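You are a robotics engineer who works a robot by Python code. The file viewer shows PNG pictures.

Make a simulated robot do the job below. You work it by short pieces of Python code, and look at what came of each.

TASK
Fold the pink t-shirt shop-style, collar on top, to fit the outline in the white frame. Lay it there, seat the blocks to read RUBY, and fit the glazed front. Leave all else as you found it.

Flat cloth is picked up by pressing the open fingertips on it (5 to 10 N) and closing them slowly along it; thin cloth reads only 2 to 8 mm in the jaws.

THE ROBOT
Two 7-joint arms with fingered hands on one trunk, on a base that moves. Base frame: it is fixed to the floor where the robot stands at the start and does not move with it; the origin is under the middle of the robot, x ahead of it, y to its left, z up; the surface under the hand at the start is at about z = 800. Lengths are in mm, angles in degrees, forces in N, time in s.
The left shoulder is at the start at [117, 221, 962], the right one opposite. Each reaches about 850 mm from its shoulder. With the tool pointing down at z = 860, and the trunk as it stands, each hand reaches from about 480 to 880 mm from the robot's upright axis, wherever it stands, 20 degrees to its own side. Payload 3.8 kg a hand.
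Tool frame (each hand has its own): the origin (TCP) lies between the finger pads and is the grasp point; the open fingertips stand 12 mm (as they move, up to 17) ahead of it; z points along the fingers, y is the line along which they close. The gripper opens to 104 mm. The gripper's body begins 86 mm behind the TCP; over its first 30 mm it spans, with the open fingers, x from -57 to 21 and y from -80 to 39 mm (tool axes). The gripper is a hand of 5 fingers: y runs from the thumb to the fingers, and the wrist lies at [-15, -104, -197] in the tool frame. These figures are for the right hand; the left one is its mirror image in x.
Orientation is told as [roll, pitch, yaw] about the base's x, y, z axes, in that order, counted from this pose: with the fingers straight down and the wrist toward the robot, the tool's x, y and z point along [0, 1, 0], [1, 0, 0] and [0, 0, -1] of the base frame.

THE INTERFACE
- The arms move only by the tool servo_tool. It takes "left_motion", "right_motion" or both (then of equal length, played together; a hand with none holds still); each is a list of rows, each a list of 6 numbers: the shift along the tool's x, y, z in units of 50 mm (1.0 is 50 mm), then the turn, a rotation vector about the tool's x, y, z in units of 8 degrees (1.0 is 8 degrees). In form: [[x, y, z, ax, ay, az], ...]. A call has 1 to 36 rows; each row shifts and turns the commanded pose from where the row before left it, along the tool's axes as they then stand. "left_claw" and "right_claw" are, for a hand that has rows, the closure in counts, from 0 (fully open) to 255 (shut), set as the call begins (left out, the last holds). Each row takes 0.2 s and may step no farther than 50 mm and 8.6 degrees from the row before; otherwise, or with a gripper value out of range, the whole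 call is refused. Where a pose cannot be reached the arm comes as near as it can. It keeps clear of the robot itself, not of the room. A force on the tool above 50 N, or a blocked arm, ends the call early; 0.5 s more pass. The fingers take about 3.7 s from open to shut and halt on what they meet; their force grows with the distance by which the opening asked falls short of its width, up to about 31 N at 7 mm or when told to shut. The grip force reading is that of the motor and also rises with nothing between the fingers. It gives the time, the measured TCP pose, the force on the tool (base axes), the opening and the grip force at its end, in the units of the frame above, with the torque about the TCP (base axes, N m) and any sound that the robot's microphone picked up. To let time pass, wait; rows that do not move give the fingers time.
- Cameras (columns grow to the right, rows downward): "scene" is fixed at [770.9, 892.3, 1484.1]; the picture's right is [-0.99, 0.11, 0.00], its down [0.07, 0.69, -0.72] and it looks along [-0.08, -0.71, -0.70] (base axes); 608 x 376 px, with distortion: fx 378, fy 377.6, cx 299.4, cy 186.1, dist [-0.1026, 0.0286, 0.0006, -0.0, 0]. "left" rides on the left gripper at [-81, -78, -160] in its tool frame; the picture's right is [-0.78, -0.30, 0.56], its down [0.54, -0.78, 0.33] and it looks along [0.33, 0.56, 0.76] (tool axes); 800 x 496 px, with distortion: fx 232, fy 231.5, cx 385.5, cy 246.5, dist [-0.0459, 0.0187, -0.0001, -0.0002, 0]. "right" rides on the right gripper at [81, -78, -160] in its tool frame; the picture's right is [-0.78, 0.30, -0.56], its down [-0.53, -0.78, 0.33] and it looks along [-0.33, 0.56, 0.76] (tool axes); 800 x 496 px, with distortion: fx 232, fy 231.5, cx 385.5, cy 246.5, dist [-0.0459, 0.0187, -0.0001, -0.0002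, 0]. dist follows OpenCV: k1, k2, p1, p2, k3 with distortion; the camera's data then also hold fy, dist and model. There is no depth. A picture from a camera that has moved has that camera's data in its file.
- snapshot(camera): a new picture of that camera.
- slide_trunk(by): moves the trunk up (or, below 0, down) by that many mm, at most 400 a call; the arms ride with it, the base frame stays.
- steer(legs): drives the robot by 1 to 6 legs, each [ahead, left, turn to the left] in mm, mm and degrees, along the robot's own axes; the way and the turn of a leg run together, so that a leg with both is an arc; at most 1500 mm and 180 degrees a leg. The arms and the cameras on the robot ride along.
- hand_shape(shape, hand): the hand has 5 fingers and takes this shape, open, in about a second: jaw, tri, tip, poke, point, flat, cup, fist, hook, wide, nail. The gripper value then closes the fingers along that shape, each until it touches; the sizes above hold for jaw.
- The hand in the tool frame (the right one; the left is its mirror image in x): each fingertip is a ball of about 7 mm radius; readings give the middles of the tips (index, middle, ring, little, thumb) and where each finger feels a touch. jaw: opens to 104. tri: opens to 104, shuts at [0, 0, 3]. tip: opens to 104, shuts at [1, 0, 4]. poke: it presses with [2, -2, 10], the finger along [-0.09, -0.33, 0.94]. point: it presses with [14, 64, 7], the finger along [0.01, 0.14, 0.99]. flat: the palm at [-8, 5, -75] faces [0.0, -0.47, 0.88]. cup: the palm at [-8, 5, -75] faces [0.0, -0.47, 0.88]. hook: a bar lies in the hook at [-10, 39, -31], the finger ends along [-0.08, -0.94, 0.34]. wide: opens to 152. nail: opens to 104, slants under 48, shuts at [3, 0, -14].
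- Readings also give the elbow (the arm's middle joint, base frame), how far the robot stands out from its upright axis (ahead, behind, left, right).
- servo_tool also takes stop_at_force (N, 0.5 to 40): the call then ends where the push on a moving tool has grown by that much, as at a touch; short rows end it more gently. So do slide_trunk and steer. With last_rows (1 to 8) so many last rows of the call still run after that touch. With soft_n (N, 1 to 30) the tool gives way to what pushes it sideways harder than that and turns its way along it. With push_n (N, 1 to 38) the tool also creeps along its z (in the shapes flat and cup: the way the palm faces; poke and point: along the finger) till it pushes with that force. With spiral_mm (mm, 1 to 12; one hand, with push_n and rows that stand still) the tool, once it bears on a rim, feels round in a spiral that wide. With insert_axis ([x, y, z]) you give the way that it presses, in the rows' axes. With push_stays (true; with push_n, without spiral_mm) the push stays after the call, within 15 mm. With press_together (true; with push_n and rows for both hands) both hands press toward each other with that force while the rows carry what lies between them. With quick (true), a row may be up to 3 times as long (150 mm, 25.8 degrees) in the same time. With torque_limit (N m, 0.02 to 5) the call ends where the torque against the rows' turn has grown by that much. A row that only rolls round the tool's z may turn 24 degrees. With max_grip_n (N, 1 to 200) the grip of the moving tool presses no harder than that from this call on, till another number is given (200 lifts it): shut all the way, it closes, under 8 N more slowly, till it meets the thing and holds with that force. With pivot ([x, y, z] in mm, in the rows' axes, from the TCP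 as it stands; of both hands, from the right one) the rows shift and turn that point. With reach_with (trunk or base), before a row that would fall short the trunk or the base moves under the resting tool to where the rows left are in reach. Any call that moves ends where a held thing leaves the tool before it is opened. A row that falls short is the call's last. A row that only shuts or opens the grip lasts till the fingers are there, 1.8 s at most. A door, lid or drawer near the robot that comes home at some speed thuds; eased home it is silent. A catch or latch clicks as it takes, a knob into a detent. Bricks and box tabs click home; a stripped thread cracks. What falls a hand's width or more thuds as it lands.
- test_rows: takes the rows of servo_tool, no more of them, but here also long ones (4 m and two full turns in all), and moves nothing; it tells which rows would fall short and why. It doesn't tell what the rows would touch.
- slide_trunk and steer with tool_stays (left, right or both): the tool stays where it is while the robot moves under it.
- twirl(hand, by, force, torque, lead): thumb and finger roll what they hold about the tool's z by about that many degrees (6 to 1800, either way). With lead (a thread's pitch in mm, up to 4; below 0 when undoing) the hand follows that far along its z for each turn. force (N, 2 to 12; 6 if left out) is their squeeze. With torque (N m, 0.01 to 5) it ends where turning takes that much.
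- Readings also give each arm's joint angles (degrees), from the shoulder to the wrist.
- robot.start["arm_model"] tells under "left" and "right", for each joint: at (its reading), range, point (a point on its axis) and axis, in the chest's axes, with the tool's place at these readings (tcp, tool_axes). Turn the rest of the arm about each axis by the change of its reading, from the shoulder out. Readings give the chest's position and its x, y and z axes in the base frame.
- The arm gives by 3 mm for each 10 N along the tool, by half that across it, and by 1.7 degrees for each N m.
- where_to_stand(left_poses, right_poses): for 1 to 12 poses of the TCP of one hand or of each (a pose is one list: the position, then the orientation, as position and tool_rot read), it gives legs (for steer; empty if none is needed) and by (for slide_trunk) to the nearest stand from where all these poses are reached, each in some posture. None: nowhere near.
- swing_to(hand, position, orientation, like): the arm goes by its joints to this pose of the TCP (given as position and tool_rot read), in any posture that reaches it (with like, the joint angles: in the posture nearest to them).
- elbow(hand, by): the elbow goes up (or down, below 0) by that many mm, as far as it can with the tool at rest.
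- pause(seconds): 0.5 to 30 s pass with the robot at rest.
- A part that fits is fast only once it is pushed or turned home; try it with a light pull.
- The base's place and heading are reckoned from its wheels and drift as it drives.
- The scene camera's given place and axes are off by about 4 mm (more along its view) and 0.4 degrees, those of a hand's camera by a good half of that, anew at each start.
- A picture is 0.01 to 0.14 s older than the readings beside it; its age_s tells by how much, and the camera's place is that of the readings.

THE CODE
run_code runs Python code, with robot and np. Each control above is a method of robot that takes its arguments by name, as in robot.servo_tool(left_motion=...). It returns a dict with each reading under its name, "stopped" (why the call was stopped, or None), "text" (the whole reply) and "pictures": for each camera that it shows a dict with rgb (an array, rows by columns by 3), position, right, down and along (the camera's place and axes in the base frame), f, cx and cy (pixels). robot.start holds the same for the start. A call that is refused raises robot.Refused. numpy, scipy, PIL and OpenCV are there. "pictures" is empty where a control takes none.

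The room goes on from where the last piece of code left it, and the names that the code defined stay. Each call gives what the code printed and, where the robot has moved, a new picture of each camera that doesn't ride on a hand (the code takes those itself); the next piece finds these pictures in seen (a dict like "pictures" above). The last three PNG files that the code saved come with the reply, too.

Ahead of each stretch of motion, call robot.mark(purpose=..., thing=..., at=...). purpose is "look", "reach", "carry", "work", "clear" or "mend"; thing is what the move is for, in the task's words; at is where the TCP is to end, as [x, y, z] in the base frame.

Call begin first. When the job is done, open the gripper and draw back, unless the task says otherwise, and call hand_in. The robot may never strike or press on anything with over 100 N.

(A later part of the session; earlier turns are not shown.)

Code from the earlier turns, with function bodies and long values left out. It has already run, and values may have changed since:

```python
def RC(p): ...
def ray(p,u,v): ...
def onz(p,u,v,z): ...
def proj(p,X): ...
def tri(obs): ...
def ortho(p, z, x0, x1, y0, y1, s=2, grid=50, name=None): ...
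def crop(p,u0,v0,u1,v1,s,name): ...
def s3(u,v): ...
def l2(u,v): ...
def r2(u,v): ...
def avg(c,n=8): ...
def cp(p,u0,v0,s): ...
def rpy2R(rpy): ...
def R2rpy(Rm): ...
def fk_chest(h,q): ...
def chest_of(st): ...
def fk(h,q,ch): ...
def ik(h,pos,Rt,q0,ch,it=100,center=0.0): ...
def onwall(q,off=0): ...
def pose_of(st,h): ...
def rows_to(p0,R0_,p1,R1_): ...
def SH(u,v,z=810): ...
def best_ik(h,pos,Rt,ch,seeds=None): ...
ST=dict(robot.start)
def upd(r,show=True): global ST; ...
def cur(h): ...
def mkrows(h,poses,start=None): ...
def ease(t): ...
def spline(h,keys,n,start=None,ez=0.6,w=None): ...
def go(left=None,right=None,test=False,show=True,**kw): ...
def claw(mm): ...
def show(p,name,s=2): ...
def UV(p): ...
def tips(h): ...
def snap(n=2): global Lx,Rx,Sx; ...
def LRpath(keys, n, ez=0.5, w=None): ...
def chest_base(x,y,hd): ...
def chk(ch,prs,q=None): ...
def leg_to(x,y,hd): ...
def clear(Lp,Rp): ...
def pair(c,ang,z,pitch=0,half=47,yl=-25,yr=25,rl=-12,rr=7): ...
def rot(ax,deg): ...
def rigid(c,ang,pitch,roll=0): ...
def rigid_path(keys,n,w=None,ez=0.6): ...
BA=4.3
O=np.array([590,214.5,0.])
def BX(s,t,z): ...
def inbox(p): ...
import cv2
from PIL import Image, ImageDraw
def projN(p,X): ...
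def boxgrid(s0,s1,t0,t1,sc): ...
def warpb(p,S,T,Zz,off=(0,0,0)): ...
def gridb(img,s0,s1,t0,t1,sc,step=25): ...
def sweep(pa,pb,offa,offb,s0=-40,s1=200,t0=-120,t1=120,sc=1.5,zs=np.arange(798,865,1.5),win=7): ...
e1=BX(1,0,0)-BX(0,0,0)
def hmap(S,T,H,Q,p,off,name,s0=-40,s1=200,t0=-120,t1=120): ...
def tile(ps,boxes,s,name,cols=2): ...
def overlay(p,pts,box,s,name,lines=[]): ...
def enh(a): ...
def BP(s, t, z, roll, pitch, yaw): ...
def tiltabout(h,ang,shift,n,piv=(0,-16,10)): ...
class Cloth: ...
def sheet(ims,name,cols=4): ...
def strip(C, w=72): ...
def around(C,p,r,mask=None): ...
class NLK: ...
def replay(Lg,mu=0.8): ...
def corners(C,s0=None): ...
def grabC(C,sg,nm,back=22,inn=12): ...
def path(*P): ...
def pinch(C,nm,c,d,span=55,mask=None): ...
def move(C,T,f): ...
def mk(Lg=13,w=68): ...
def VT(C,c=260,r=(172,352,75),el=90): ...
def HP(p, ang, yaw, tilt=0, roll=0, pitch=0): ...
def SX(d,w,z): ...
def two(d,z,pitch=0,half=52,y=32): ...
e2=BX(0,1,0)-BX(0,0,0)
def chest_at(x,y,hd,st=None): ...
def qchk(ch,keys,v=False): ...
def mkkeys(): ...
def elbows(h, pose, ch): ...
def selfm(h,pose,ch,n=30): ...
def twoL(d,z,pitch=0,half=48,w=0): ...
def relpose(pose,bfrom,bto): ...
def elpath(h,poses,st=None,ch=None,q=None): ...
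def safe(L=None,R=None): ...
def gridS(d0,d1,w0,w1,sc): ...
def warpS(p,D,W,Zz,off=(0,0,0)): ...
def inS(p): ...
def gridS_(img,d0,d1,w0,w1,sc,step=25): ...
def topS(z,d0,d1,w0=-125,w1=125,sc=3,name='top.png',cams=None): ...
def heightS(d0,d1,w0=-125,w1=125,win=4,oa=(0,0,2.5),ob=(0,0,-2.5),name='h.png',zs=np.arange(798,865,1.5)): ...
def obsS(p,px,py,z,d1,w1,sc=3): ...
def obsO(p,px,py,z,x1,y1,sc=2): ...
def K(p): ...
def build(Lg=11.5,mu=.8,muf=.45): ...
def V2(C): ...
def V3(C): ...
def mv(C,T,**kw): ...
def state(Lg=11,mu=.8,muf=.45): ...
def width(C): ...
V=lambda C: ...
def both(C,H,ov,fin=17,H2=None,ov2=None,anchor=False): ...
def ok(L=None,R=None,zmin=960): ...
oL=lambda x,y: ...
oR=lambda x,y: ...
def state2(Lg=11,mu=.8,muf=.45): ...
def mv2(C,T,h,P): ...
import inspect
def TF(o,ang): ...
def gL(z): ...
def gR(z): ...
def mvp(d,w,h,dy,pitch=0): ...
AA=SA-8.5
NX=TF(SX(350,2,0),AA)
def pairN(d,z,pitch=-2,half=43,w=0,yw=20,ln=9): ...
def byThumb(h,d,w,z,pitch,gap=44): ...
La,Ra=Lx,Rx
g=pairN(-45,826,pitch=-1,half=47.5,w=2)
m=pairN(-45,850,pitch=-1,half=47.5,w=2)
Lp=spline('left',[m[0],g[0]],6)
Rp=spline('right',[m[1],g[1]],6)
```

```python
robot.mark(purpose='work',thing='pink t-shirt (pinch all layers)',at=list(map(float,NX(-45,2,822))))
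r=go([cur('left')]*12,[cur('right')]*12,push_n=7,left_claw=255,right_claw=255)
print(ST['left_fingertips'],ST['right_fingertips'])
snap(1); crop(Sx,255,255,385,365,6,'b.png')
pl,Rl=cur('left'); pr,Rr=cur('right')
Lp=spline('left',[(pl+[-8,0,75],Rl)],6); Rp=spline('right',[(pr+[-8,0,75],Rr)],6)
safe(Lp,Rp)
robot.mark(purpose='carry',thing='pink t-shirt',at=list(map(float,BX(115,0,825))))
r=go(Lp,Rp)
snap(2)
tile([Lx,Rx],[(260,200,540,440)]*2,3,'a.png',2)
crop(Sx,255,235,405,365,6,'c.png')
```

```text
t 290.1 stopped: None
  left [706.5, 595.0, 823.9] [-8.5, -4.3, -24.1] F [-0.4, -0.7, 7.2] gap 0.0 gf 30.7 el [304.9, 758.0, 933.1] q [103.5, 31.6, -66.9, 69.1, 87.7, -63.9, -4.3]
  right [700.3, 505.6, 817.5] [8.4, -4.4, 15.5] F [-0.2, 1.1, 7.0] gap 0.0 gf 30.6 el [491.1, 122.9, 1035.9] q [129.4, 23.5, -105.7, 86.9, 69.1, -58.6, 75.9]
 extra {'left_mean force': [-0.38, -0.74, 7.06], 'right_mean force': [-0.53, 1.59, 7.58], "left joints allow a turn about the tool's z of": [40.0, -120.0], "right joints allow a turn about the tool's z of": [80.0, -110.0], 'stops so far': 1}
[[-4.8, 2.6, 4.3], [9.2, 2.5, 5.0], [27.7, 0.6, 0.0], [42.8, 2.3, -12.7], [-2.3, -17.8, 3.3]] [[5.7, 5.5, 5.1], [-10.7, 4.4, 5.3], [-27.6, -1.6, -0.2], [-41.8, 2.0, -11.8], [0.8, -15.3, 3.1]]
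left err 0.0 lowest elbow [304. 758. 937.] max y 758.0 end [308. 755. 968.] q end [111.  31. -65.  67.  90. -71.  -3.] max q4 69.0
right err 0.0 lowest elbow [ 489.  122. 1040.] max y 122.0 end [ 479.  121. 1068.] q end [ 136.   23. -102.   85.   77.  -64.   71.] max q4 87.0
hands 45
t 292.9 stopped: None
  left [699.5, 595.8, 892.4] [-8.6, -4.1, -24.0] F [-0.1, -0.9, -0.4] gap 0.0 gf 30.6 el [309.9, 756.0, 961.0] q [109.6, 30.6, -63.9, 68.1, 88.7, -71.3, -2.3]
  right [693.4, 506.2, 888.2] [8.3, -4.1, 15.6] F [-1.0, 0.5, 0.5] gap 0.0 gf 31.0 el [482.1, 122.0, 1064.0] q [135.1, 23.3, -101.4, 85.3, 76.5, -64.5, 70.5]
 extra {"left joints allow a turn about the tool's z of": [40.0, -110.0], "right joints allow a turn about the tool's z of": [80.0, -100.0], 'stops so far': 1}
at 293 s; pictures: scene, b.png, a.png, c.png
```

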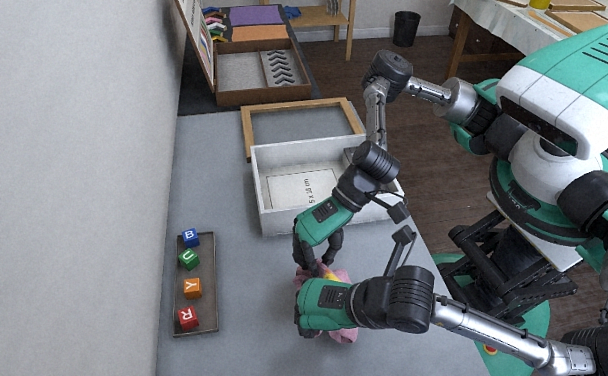

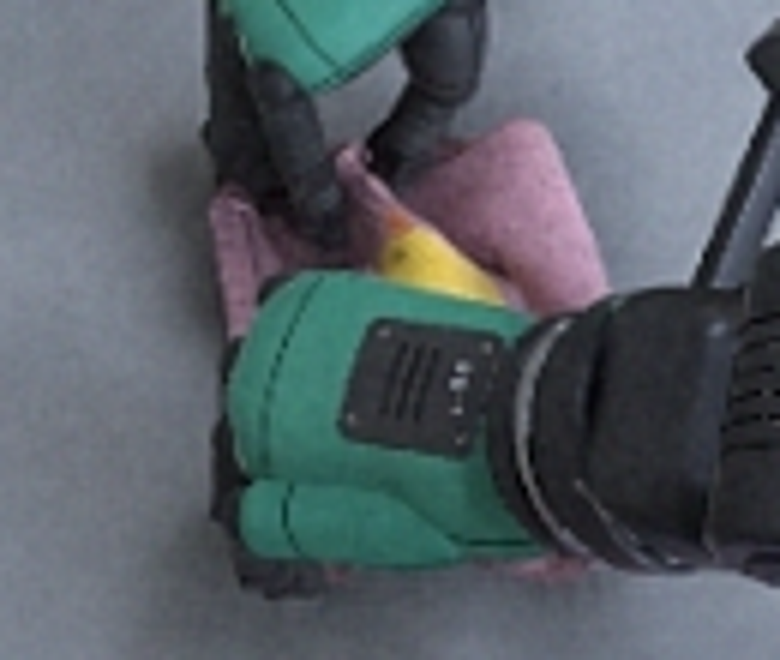

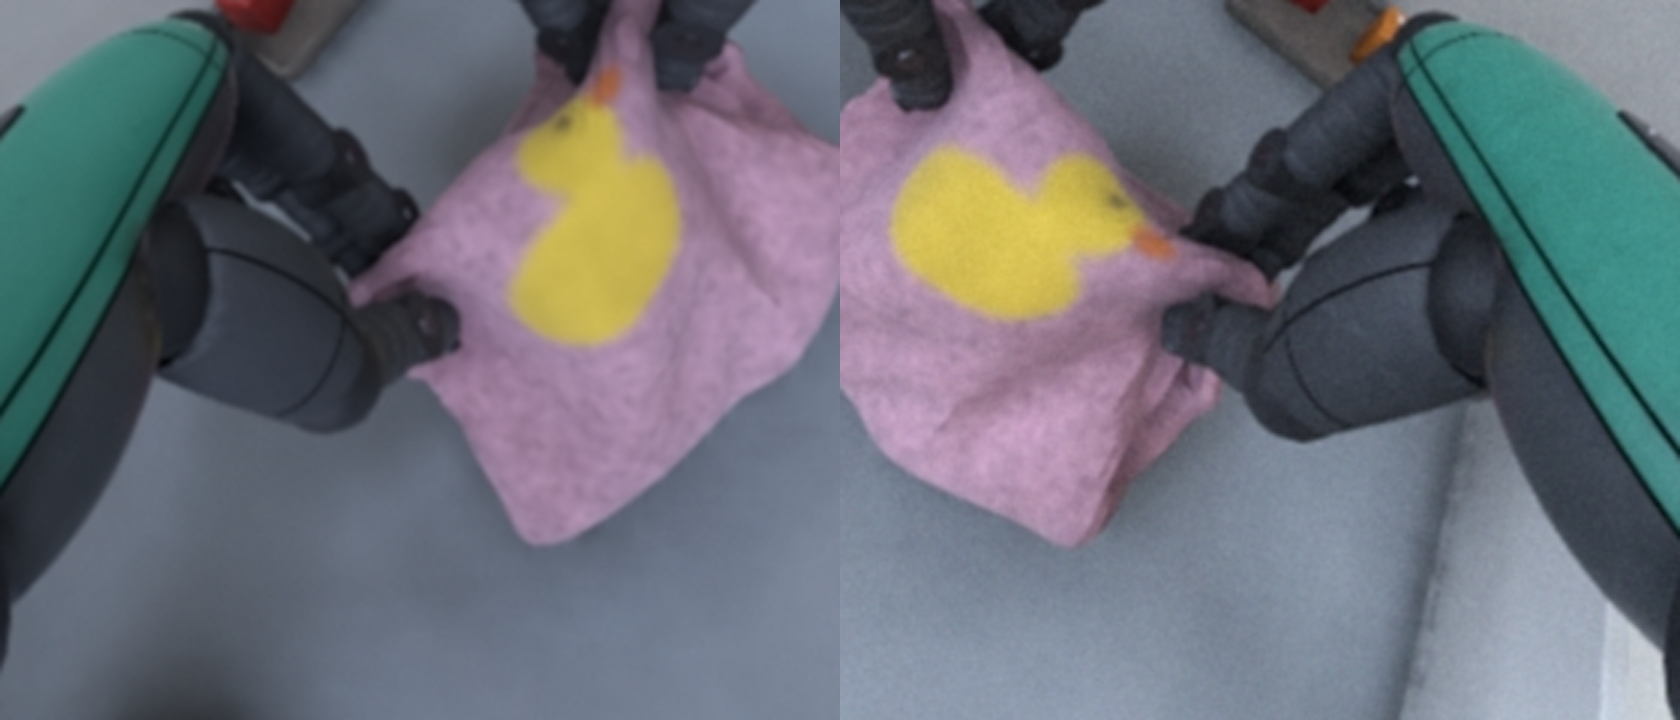

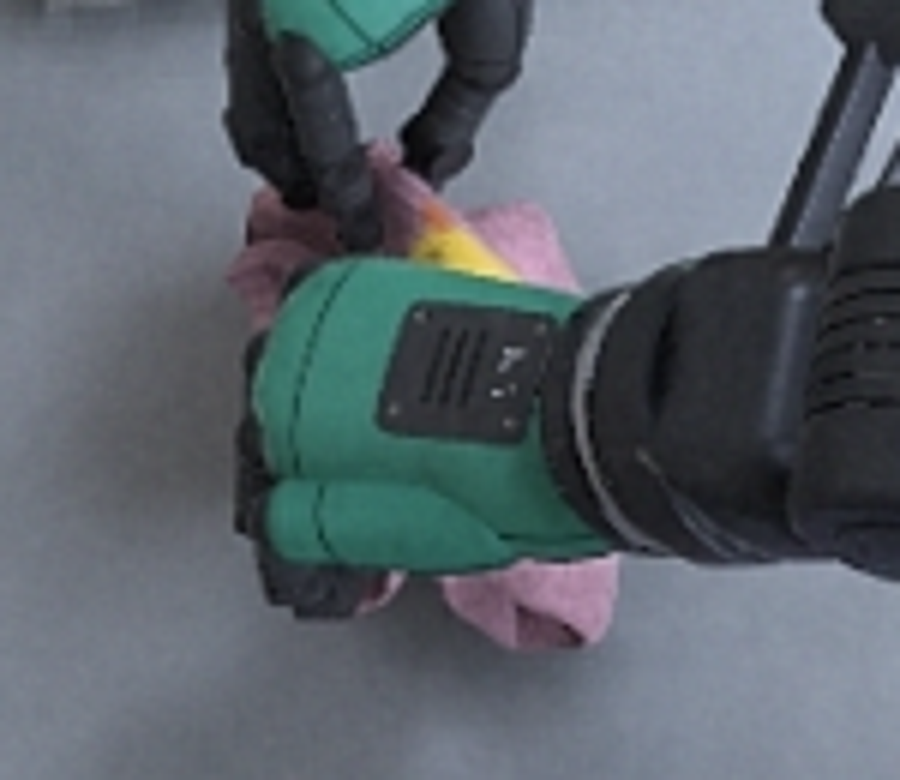

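```python
pl,Rl=cur('left'); pr,Rr=cur('right'); c0=(pl+pr)/2
def rig(c,ang,pitch=0):
    Q=rot([0,0,1],ang)@rot([0,1,0],pitch)@rot([0,0,1],-AA)
    return ((c+Q@(pl-c0),Q@Rl),(c+Q@(pr-c0),Q@Rr))
kk=[rig(np.array([690,520,955]),AA+1),rig(np.array([682,390,988]),AA+4),rig(BX(88,30,980),BA-1),rig(BX(90,1.5,925),BA)]
Lp=spline('left',[k[0] for k in kk],20); Rp=spline('right',[k[1] for k in kk],20)
k2=[rig(BX(98,1.5,870),BA),rig(BX(110,1.5,845),BA),rig(BX(102,1.5,828),BA)]
L2=spline('left',[k[0] for k in k2],9,start=kk[-1][0]); R2=spline('right',[k[1] for k in k2],9,start=kk[-1][1])
ok(Lp+L2,Rp+R2)
for h,P in (('left',Lp+L2),('right',Rp+R2)):
    E,Q,e=elpath(h,P); print(E.round()[[0,5,10,15,20,25,-1]]); print(Q[-1].round())
    p,R=P[-1]; W=p+R@np.array([15 if h=='left' else -15,-104,-197]); print('wrist',W.round())
r=go(Lp+L2,Rp+R2,test=True)
```

```text
left err 0.0 lowest elbow [311. 754. 967.] max y 754.0 end [379. 596. 979.] q end [115.  -3. -84.  68.  68. -60.  48.] max q4 69.0
right err 0.0 lowest elbow [ 352. -118.  981.] max y 120.0 end [ 352. -118.  981.] q end [ 134.   81. -105.  111.   86.  -54.   26.] max q4 111.0
hands 44
[[ 311.  754.  967.]
 [ 324.  733. 1003.]
 [ 352.  674. 1028.]
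 [ 367.  598. 1046.]
 [ 374.  590. 1023.]
 [ 379.  590.  992.]
 [ 379.  596.  979.]]
[115.  -3. -84.  68.  68. -60.  48.]
wrist [ 587.  342. 1015.]
[[ 481.  120. 1068.]
 [ 469.   77. 1082.]
 [ 431.  -29. 1056.]
 [ 379.  -94. 1019.]
 [ 357. -113.  996.]
 [ 357. -114.  987.]
 [ 352. -118.  981.]]
[ 134.   81. -105.  111.   86.  -54.   26.]
wrist [ 606.   91. 1011.]
every row is in reach
left fingertips at the last pose, as now bent (base frame): [[689.0, 262.0, 826.0], [692.0, 277.0, 822.0], [695.0, 295.0, 825.0], [701.0, 311.0, 834.0], [670.0, 271.0, 825.0]]
right fingertips at the last pose, as now bent (base frame): [[698.0, 187.0, 823.0], [704.0, 170.0, 820.0], [706.0, 153.0, 823.0], [715.0, 140.0, 833.0], [682.0, 174.0, 823.0]]
left_motion max step 29.3 0.7
right_motion max step 29.2 0.7
at 293 s; pictures: scene
```

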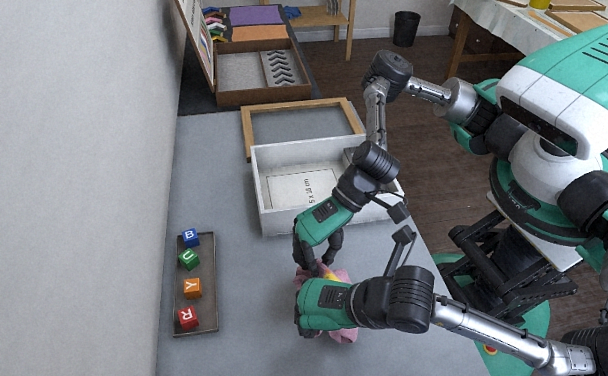

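```python
r=go(Lp,Rp)
snap(2)
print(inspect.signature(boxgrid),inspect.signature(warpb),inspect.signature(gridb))
def topB(z,name,cams,s0=-60,s1=230,t0=-125,t1=125,sc=2.4):
    ims=[]
    for p in cams:
        S,T=np.meshgrid(np.arange(s1,s0,-1/sc),np.arange(t1,t0,-1/sc),indexing='ij')
        a=np.radians(BA); X=np.c_[(O[0]+S*np.cos(a)-T*np.sin(a)).ravel(),(O[1]+S*np.sin(a)+T*np.cos(a)).ravel(),np.full(S.size,z)]
        uv=proj(p,X).astype(np.float32)
        im=np.ascontiguousarray(cv2.remap(np.asarray(p['rgb']).astype(np.uint8),uv[:,0].reshape(S.shape),uv[:,1].reshape(S.shape),cv2.INTER_CUBIC))
        P=lambda s,t:(int(round((t1-t)*sc)),int(round((s1-s)*sc)))
        for s in range(-50,226,25):
            if s0<=s<=s1:
                cv2.putText(im,str(s),(2,P(s,0)[1]+4),0,0.35,(255,255,0),1)
                for t in range(-125,126,25): cv2.circle(im,P(s,t),1,(0,255,255),-1)
        for t in range(-100,101,25): cv2.putText(im,str(t),(P(0,t)[0]-8,10),0,0.35,(255,255,0),1)
        cv2.rectangle(im,P(180,75),P(0,-75),(0,255,0),1)
        ims.append(im)
    Image.fromarray(np.hstack(ims)).save(name)
topB(805.5,'d.png',(Lx,Rx,Sx))
```

```text
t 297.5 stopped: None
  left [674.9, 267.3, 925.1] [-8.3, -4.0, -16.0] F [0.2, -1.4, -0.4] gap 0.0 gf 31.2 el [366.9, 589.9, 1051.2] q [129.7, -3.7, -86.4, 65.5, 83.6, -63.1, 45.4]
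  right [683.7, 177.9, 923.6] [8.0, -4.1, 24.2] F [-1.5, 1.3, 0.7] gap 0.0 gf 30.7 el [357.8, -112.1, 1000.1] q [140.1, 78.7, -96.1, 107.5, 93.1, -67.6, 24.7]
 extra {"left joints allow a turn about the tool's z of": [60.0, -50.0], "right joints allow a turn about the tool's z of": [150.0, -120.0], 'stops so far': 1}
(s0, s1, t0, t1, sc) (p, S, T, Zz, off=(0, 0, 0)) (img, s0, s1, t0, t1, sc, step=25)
at 298 s; pictures: scene, d.png
```

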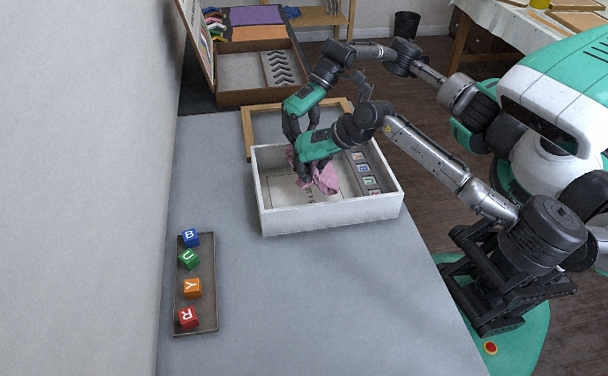

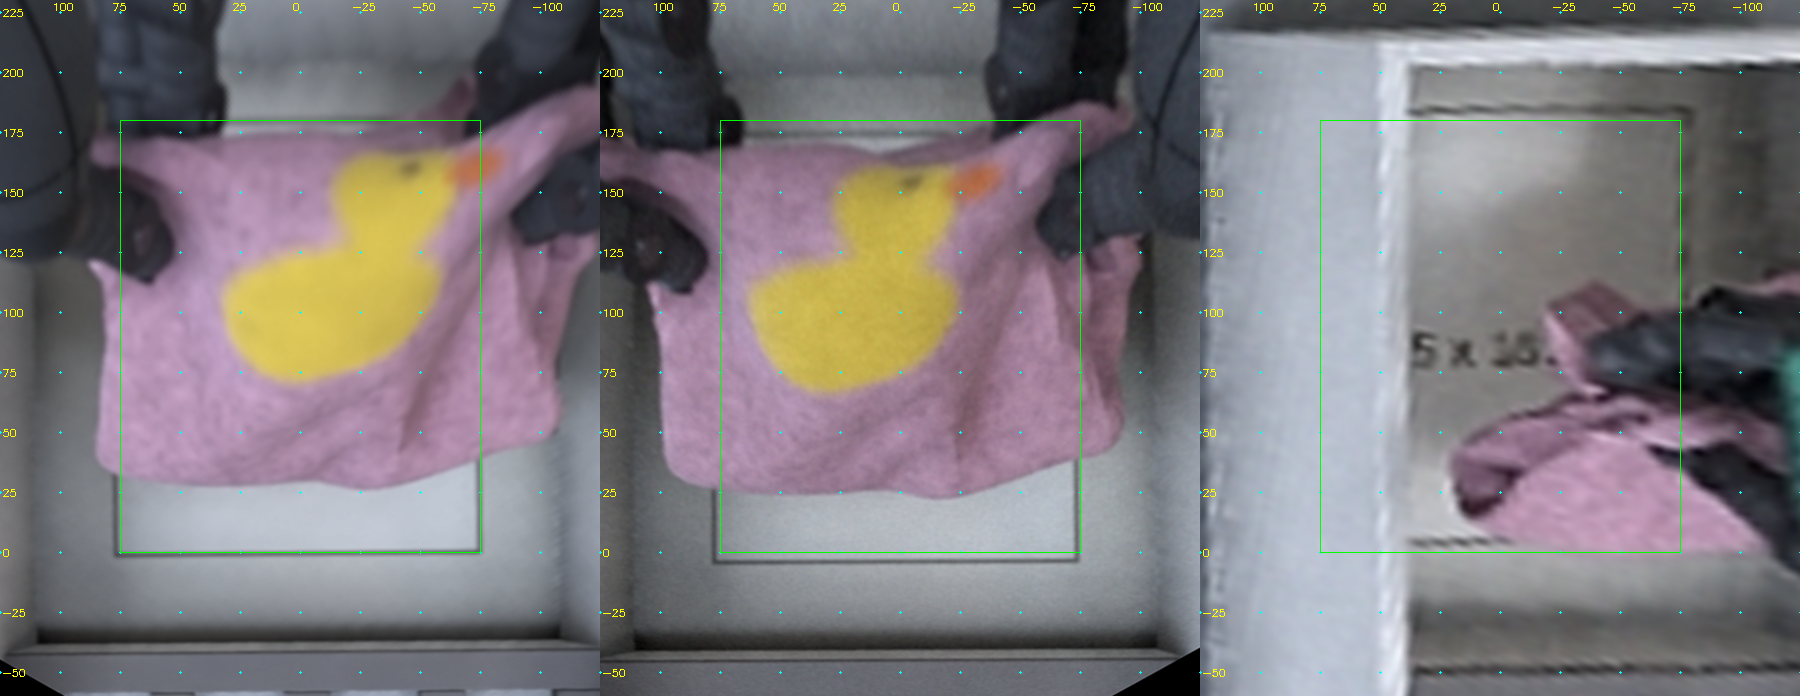

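```python
k2=[rig(BX(93,5,875),BA),rig(BX(108,5,846),BA),rig(BX(100,5,831),BA)]
L2=spline('left',[k[0] for k in k2],10,w=[50,36,22]); R2=spline('right',[k[1] for k in k2],10,w=[50,36,22])
if ok(L2,R2):
    r=go(L2,R2)
    snap(2)
    topB(812,'d.png',(Lx,Rx))
    crop(Sx,245,110,405,240,6,'b.png')
    print(inbox(ST['left_position']),inbox(ST['right_position']))
```

```text
left err 0.0 lowest elbow [ 375.  600. 1011.] max y 600.0 end [ 375.  600. 1011.] q end [122.  -2. -93.  69.  77. -55.  50.] max q4 69.0
right err 0.0 lowest elbow [ 353. -118.  982.] max y -113.0 end [ 353. -118.  982.] q end [ 134.   81. -105.  111.   86.  -54.   27.] max q4 111.0
hands 43
t 300.1 stopped: None
  left [686.1, 271.7, 834.6] [-8.9, -4.1, -15.1] F [0.9, -0.9, 2.7] gap 0.0 gf 31.0 el [375.0, 600.2, 1011.0] q [122.2, -2.3, -92.8, 69.2, 76.5, -55.1, 50.7]
  right [693.2, 182.5, 830.1] [8.3, -3.8, 24.1] F [-1.0, 1.0, 3.2] gap 0.0 gf 30.7 el [353.9, -117.1, 979.9] q [129.9, 80.9, -100.2, 110.7, 86.0, -55.2, 26.4]
 extra {"left joints allow a turn about the tool's z of": [70.0, -50.0], "right joints allow a turn about the tool's z of": [170.0, -170.0], 'stops so far': 1}
[100.1  49.8 834.6] [100.5 -39.6 830.1]
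at 300 s; pictures: scene, d.png, b.png
```

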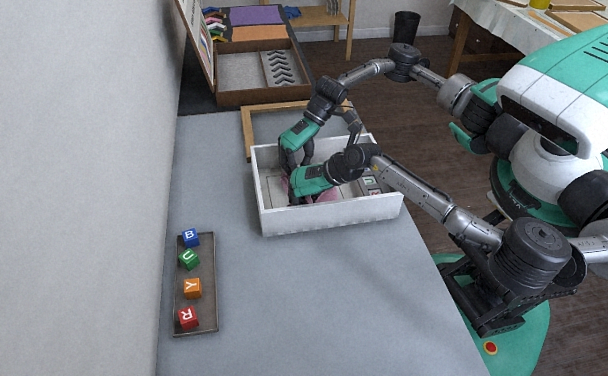

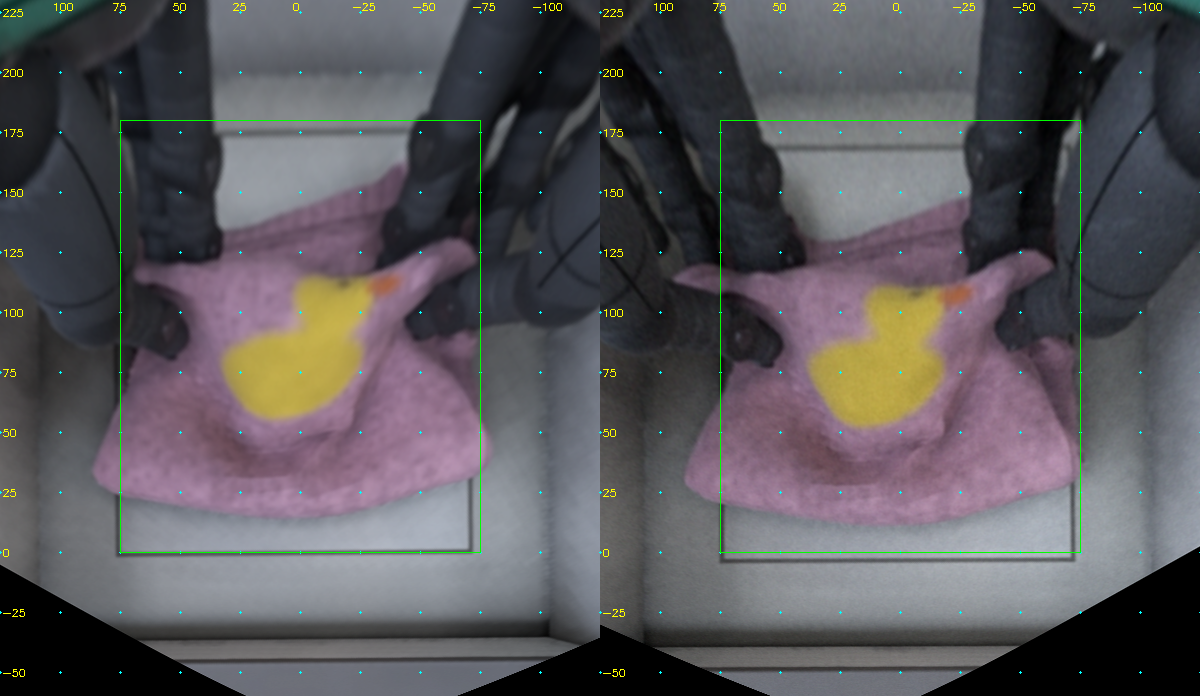

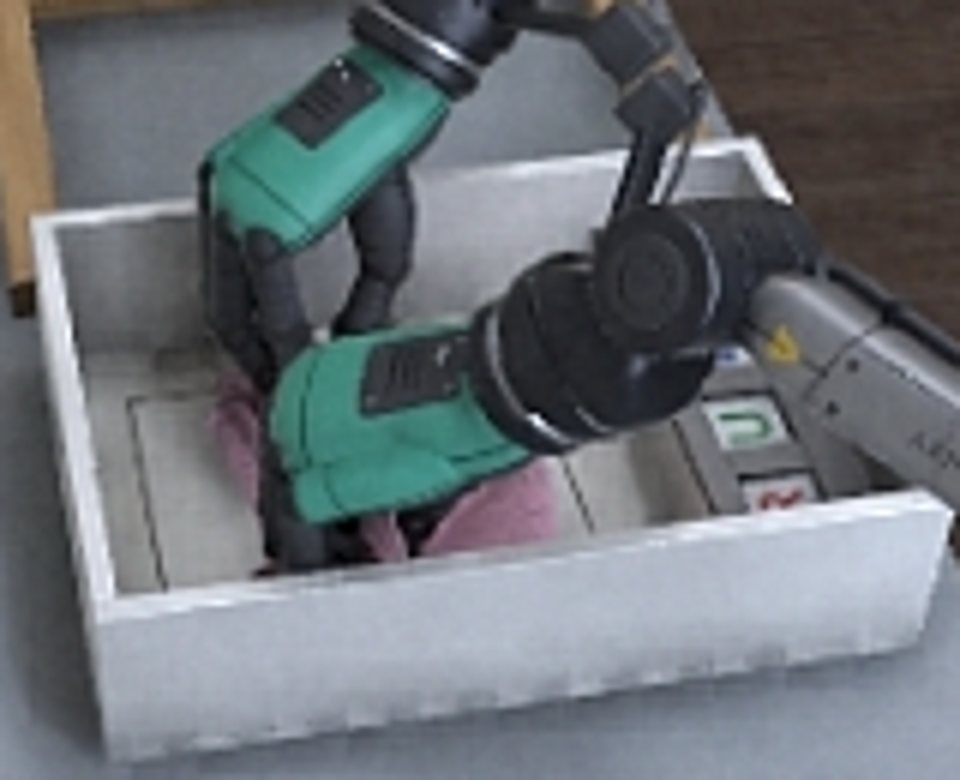

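```python
pl,Rl=cur('left'); pr,Rr=cur('right')
dv=2.5*e1-2.5*e2 if len(e1)==3 else np.r_[2.5*e1-2.5*e2,0]
dv=dv+np.array([0,0,-1.5])
Lp=spline('left',[(pl+dv,Rl)],7); Rp=spline('right',[(pr+dv,Rr)],7)
robot.mark(purpose='work',thing='pink t-shirt (spread it flat in the outline)',at=list(map(float,BX(104,2,829))))
r=go(Lp,Rp,left_claw=claw(34),right_claw=claw(34))
snap(2)
topB(815,'d.png',(Lx,Rx),sc=3)
crop(Sx,245,110,405,240,6,'b.png')
```

```text
t 302.6 stopped: None
  left [688.7, 269.7, 832.4] [-8.8, -4.0, -15.1] F [0.0, 0.1, 0.5] gap 21.8 gf 1.1 el [376.0, 597.0, 1009.0] q [122.0, -3.0, -92.8, 68.2, 76.4, -55.1, 50.4]
  right [695.0, 179.9, 827.4] [8.3, -3.7, 24.1] F [-1.1, 0.1, 1.1] gap 27.7 gf 0.7 el [354.0, -117.0, 979.0] q [129.6, 81.0, -100.2, 110.3, 86.2, -55.0, 25.7]
 extra {"left joints allow a turn about the tool's z of": [60.0, -50.0], "right joints allow a turn about the tool's z of": [170.0, -170.0], 'stops so far': 1}
at 303 s; pictures: scene, d.png, b.png
```

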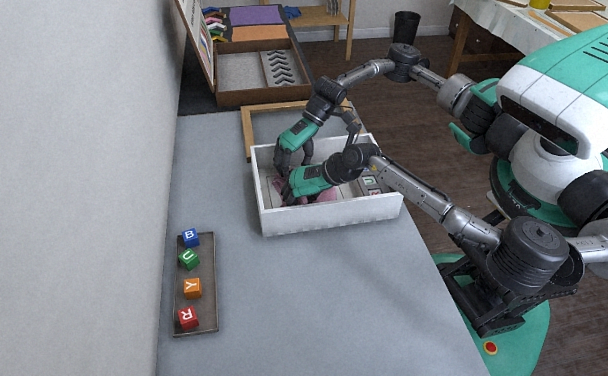

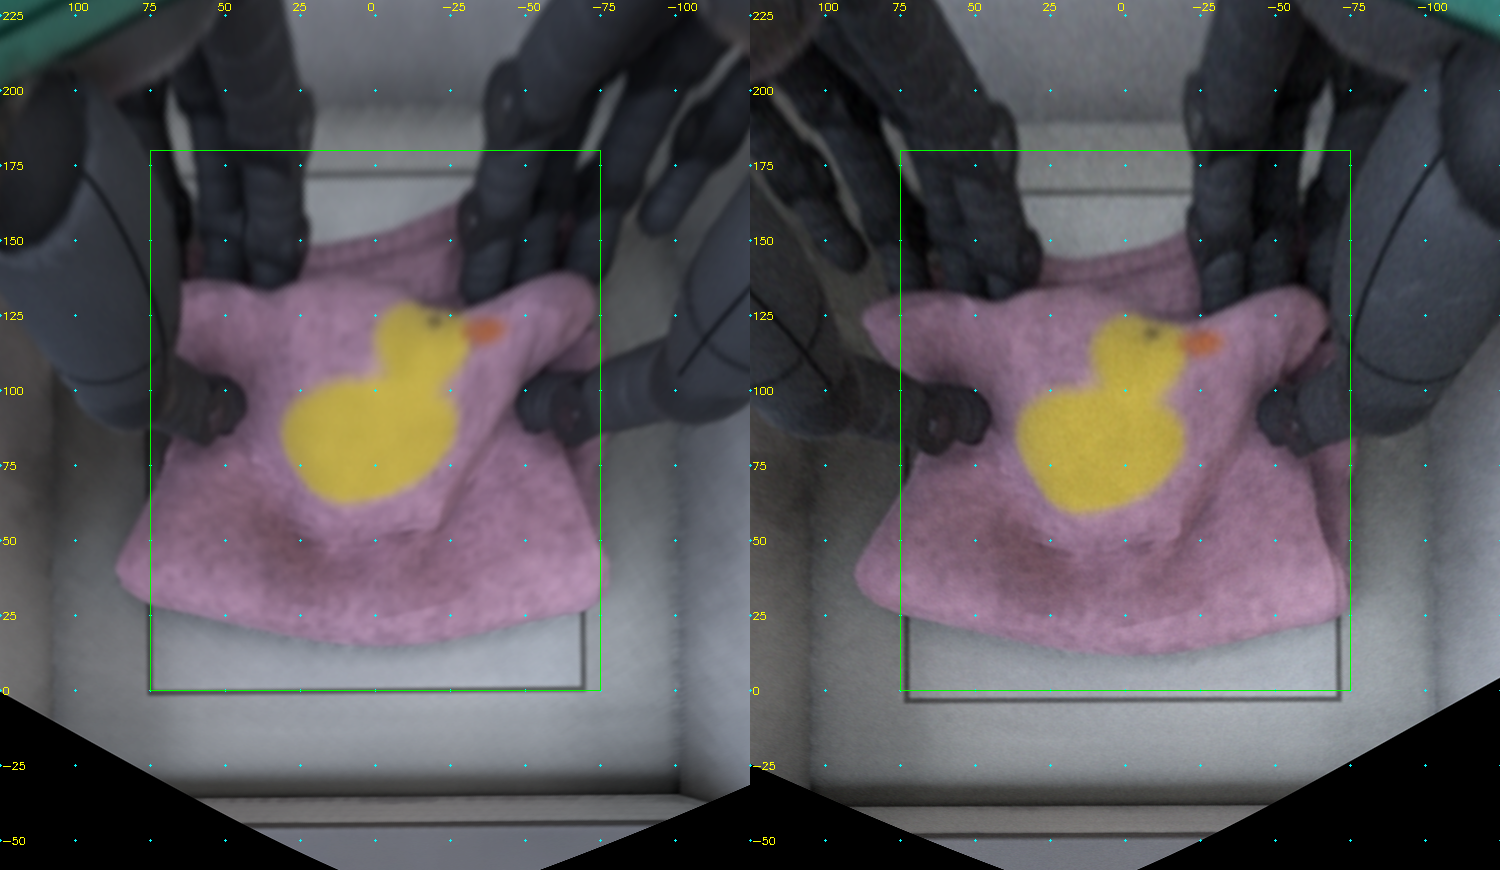

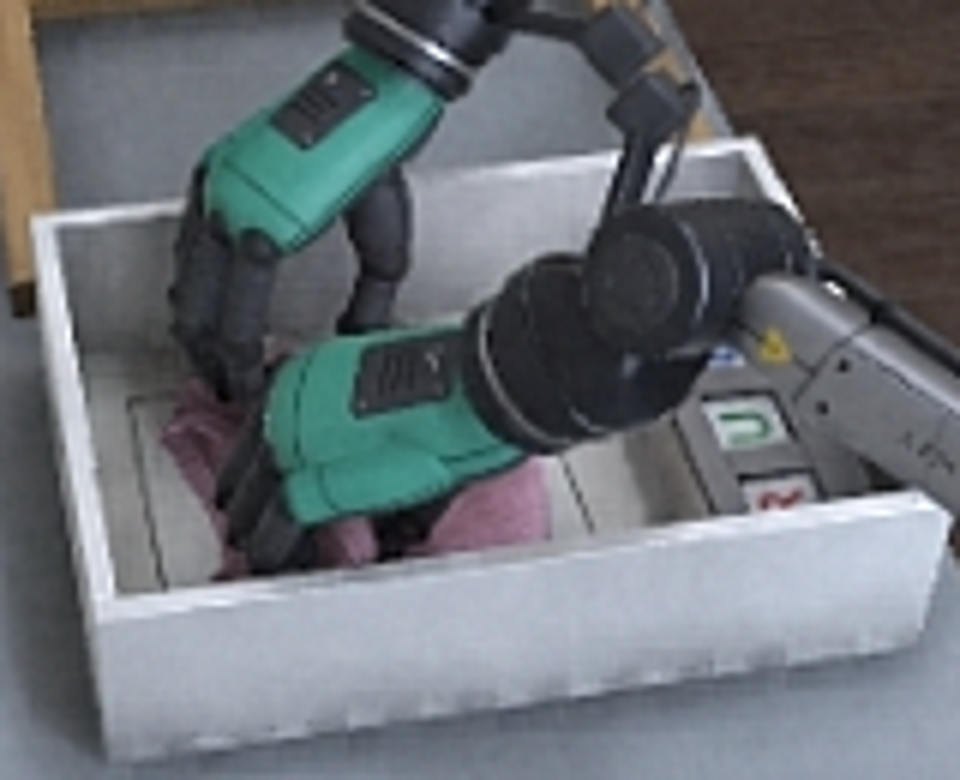

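```python
r=go([cur('left')]*2,[cur('right')]*2,push_n=4)
r=go([cur('left')]*8,[cur('right')]*8,left_claw=claw(60),right_claw=claw(60),push_n=4)
snap(2)
topB(815,'d.png',(Lx,Rx),sc=3)
crop(Sx,245,110,405,240,6,'b.png')
print(inbox(ST['left_position']),inbox(ST['right_position']))
```

```text
t 303.2 stopped: None
  left [689.1, 270.0, 830.0] [-8.8, -4.0, -15.1] F [-0.1, 0.1, 1.8] gap 21.1 gf 0.3 el [376.1, 597.1, 1008.1] q [121.7, -3.1, -92.9, 68.1, 76.2, -54.9, 50.4]
  right [695.4, 179.8, 826.3] [8.3, -3.7, 24.1] F [-1.1, 0.2, 1.2] gap 28.1 gf 0.7 el [354.0, -117.0, 979.0] q [129.4, 81.0, -100.2, 110.2, 86.1, -54.8, 25.7]
 extra {'left_mean force': [-0.03, 0.09, 0.98], 'right_mean force': [-1.07, 0.13, 1.15], "left joints allow a turn about the tool's z of": [60.0, -50.0], "right joints allow a turn about the tool's z of": [170.0, -170.0], 'stops so far': 1}
t 306.1 stopped: None
  left [689.2, 269.0, 827.3] [-8.8, -4.1, -15.0] F [1.1, -0.4, 4.4] gap 30.7 gf 0.7 el [376.1, 596.0, 1006.1] q [121.4, -3.2, -93.1, 67.9, 75.9, -54.6, 50.5]
  right [694.5, 180.6, 822.4] [8.3, -3.6, 24.1] F [-0.8, -0.2, 4.0] gap 60.4 gf 0.0 el [355.1, -116.9, 978.0] q [129.0, 81.0, -100.4, 110.4, 85.7, -54.3, 26.0]
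 extra {'left_mean force': [0.45, -0.13, 2.45], 'right_mean force': [-0.93, 0.15, 1.99], "left joints allow a turn about the tool's z of": [60.0, -50.0], "right joints allow a turn about the tool's z of": [170.0, -170.0], 'stops so far': 1}
[103.   46.9 827.3] [101.7 -41.6 822.4]
at 306 s; pictures: scene, d.png, b.png
```

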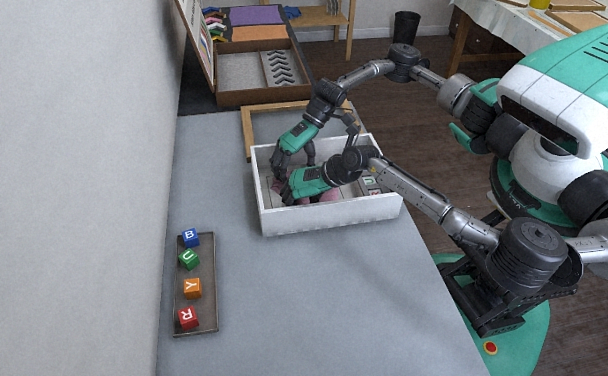

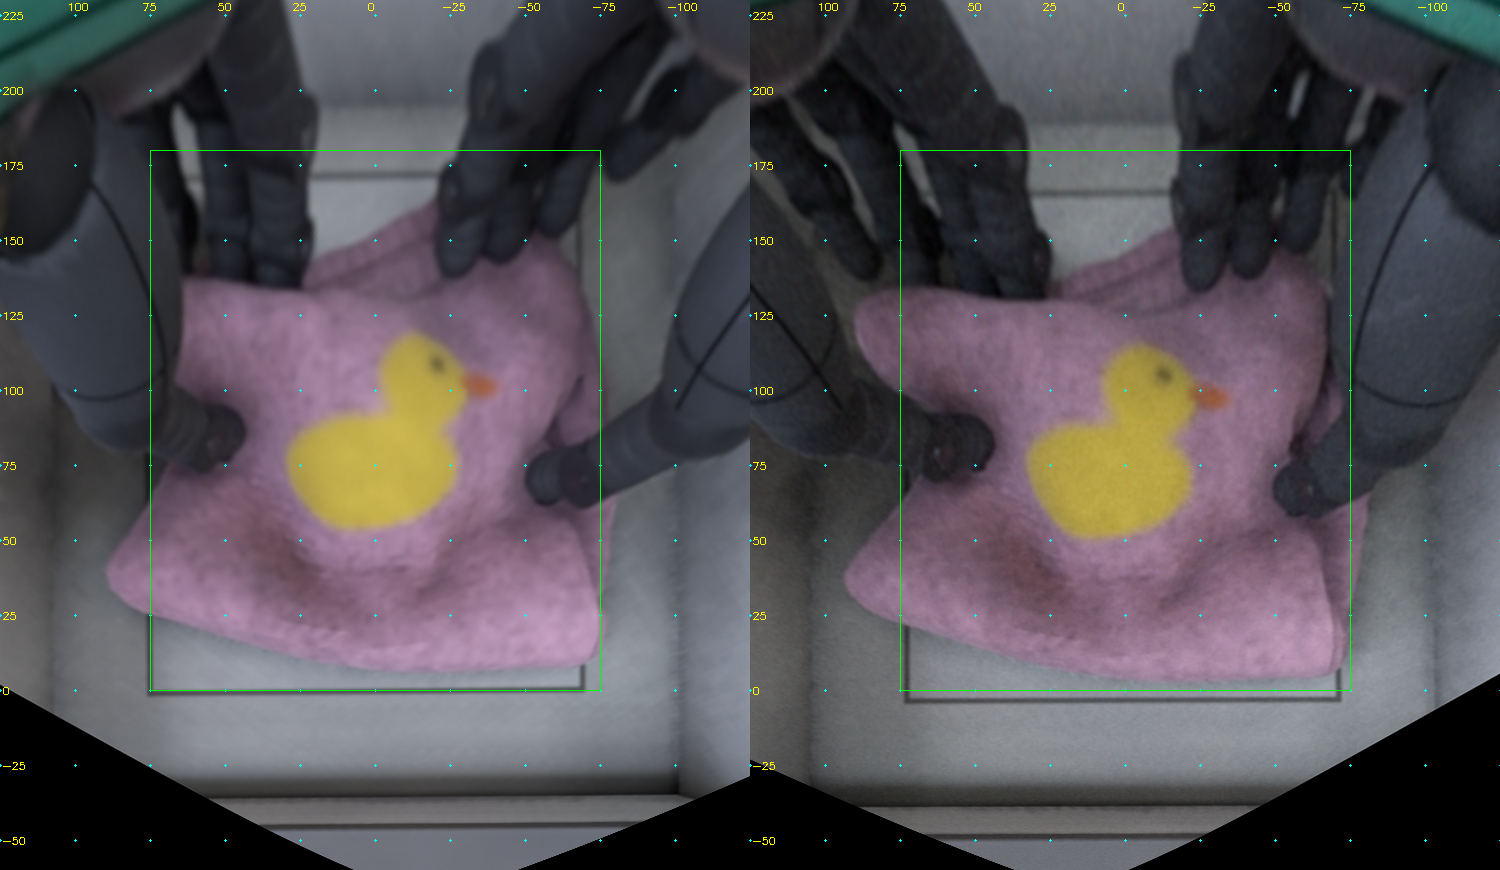

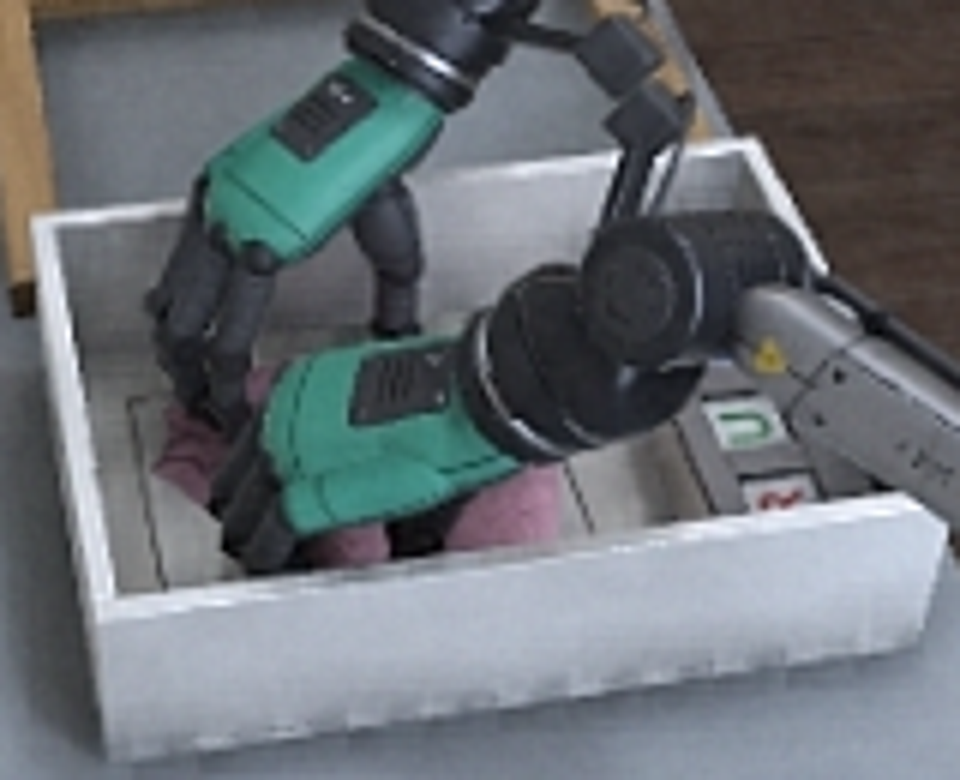

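```python
print(r['text'])
```

```text
time_s: 306.1
left_position: [689.2, 269.0, 827.3]
left_tool_rot: [-8.8, -4.1, -15.0]
left_force: [1.1, -0.4, 4.4]
left_mean force: [0.45, -0.13, 2.45]
left_wrist_torque: [-0.01, 0.07, -0.01]
left_finger_gap: 30.7
left_grasp_force: 0.7
left_shape: jaw
left_fingertips: [[-6.2, 23.8, 4.2], [10.7, 22.4, 3.7], [27.5, 17.2, 0.1], [41.6, 18.8, -12.8], [-0.9, -19.8, 1.9]]
left_joint angles: [121.4, -3.2, -93.1, 67.9, 75.9, -54.6, 50.5]
left_elbow: [376.1, 596.0, 1006.1]
right_position: [694.5, 180.6, 822.4]
right_tool_rot: [8.3, -3.6, 24.1]
right_force: [-0.8, -0.2, 4.0]
right_mean force: [-0.93, 0.15, 1.99]
right_wrist_torque: [-0.12, 0.0, -0.06]
right_finger_gap: 60.4
right_grasp_force: 0.0
right_shape: jaw
right_fingertips: [[6.4, 37.6, 4.2], [-11.5, 36.8, 4.0], [-27.1, 38.2, -0.3], [-41.8, 40.1, -12.0], [0.2, -37.3, 3.0]]
right_joint angles: [129.0, 81.0, -100.4, 110.4, 85.7, -54.3, 26.0]
right_elbow: [355.1, -116.9, 978.0]
left joints allow a turn about the tool's z of: [60.0, -50.0]
right joints allow a turn about the tool's z of: [170.0, -170.0]
trunk travel left (down, up): [-69.0, 388.0]
robot x, y, heading: [34.9, 317.0, 15.7]
stands out: [680.0, 340.0, 320.0, 570.0]
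chest position: [112.1, 339.7, 976.9]
chest axes: [[0.8911, 0.2502, -0.3786], [-0.2704, 0.9628, 0.0], [0.3644, 0.1024, 0.9256]]
stops so far: 1
at 306 s; pictures: none, as the robot has not moved
```

```python
pl,Rl=cur('left'); E1=np.r_[e1[:2],0]; E2=np.r_[e2[:2],0]
Lp=spline('left',[(pl-2*E1-3*E2,Rl)],7)+[(pl-2*E1-3*E2,Rl)]*2
r=go(Lp,None,left_claw=claw(63),push_n=4)
snap(2)
topB(815,'d.png',(Lx,Rx),sc=3)
crop(Sx,245,110,405,240,6,'b.png')
print(inbox(ST['left_position']),inbox(ST['right_position']))
```

```text
t 309.3 stopped: None
  left [687.3, 266.3, 828.0] [-8.8, -3.9, -15.1] F [-0.3, 0.8, 4.6] gap 36.6 gf 1.1 el [376.1, 593.9, 1007.0] q [121.5, -3.5, -92.9, 68.0, 75.9, -55.0, 50.8]
  right [694.3, 180.7, 822.6] [8.3, -3.6, 24.1] F [-0.7, -0.1, 3.5] gap 61.1 gf 0.1 el [355.1, -116.9, 978.0] q [129.0, 81.0, -100.4, 110.4, 85.8, -54.4, 25.9]
 extra {'left_mean force': [0.09, 0.55, 4.64], 'right_mean force': [-0.75, -0.2, 3.5], "left joints allow a turn about the tool's z of": [70.0, -50.0], 'stops so far': 1}
[100.9  44.4 828. ] [101.5 -41.5 822.6]
at 309 s; pictures: scene, d.png, b.png
```

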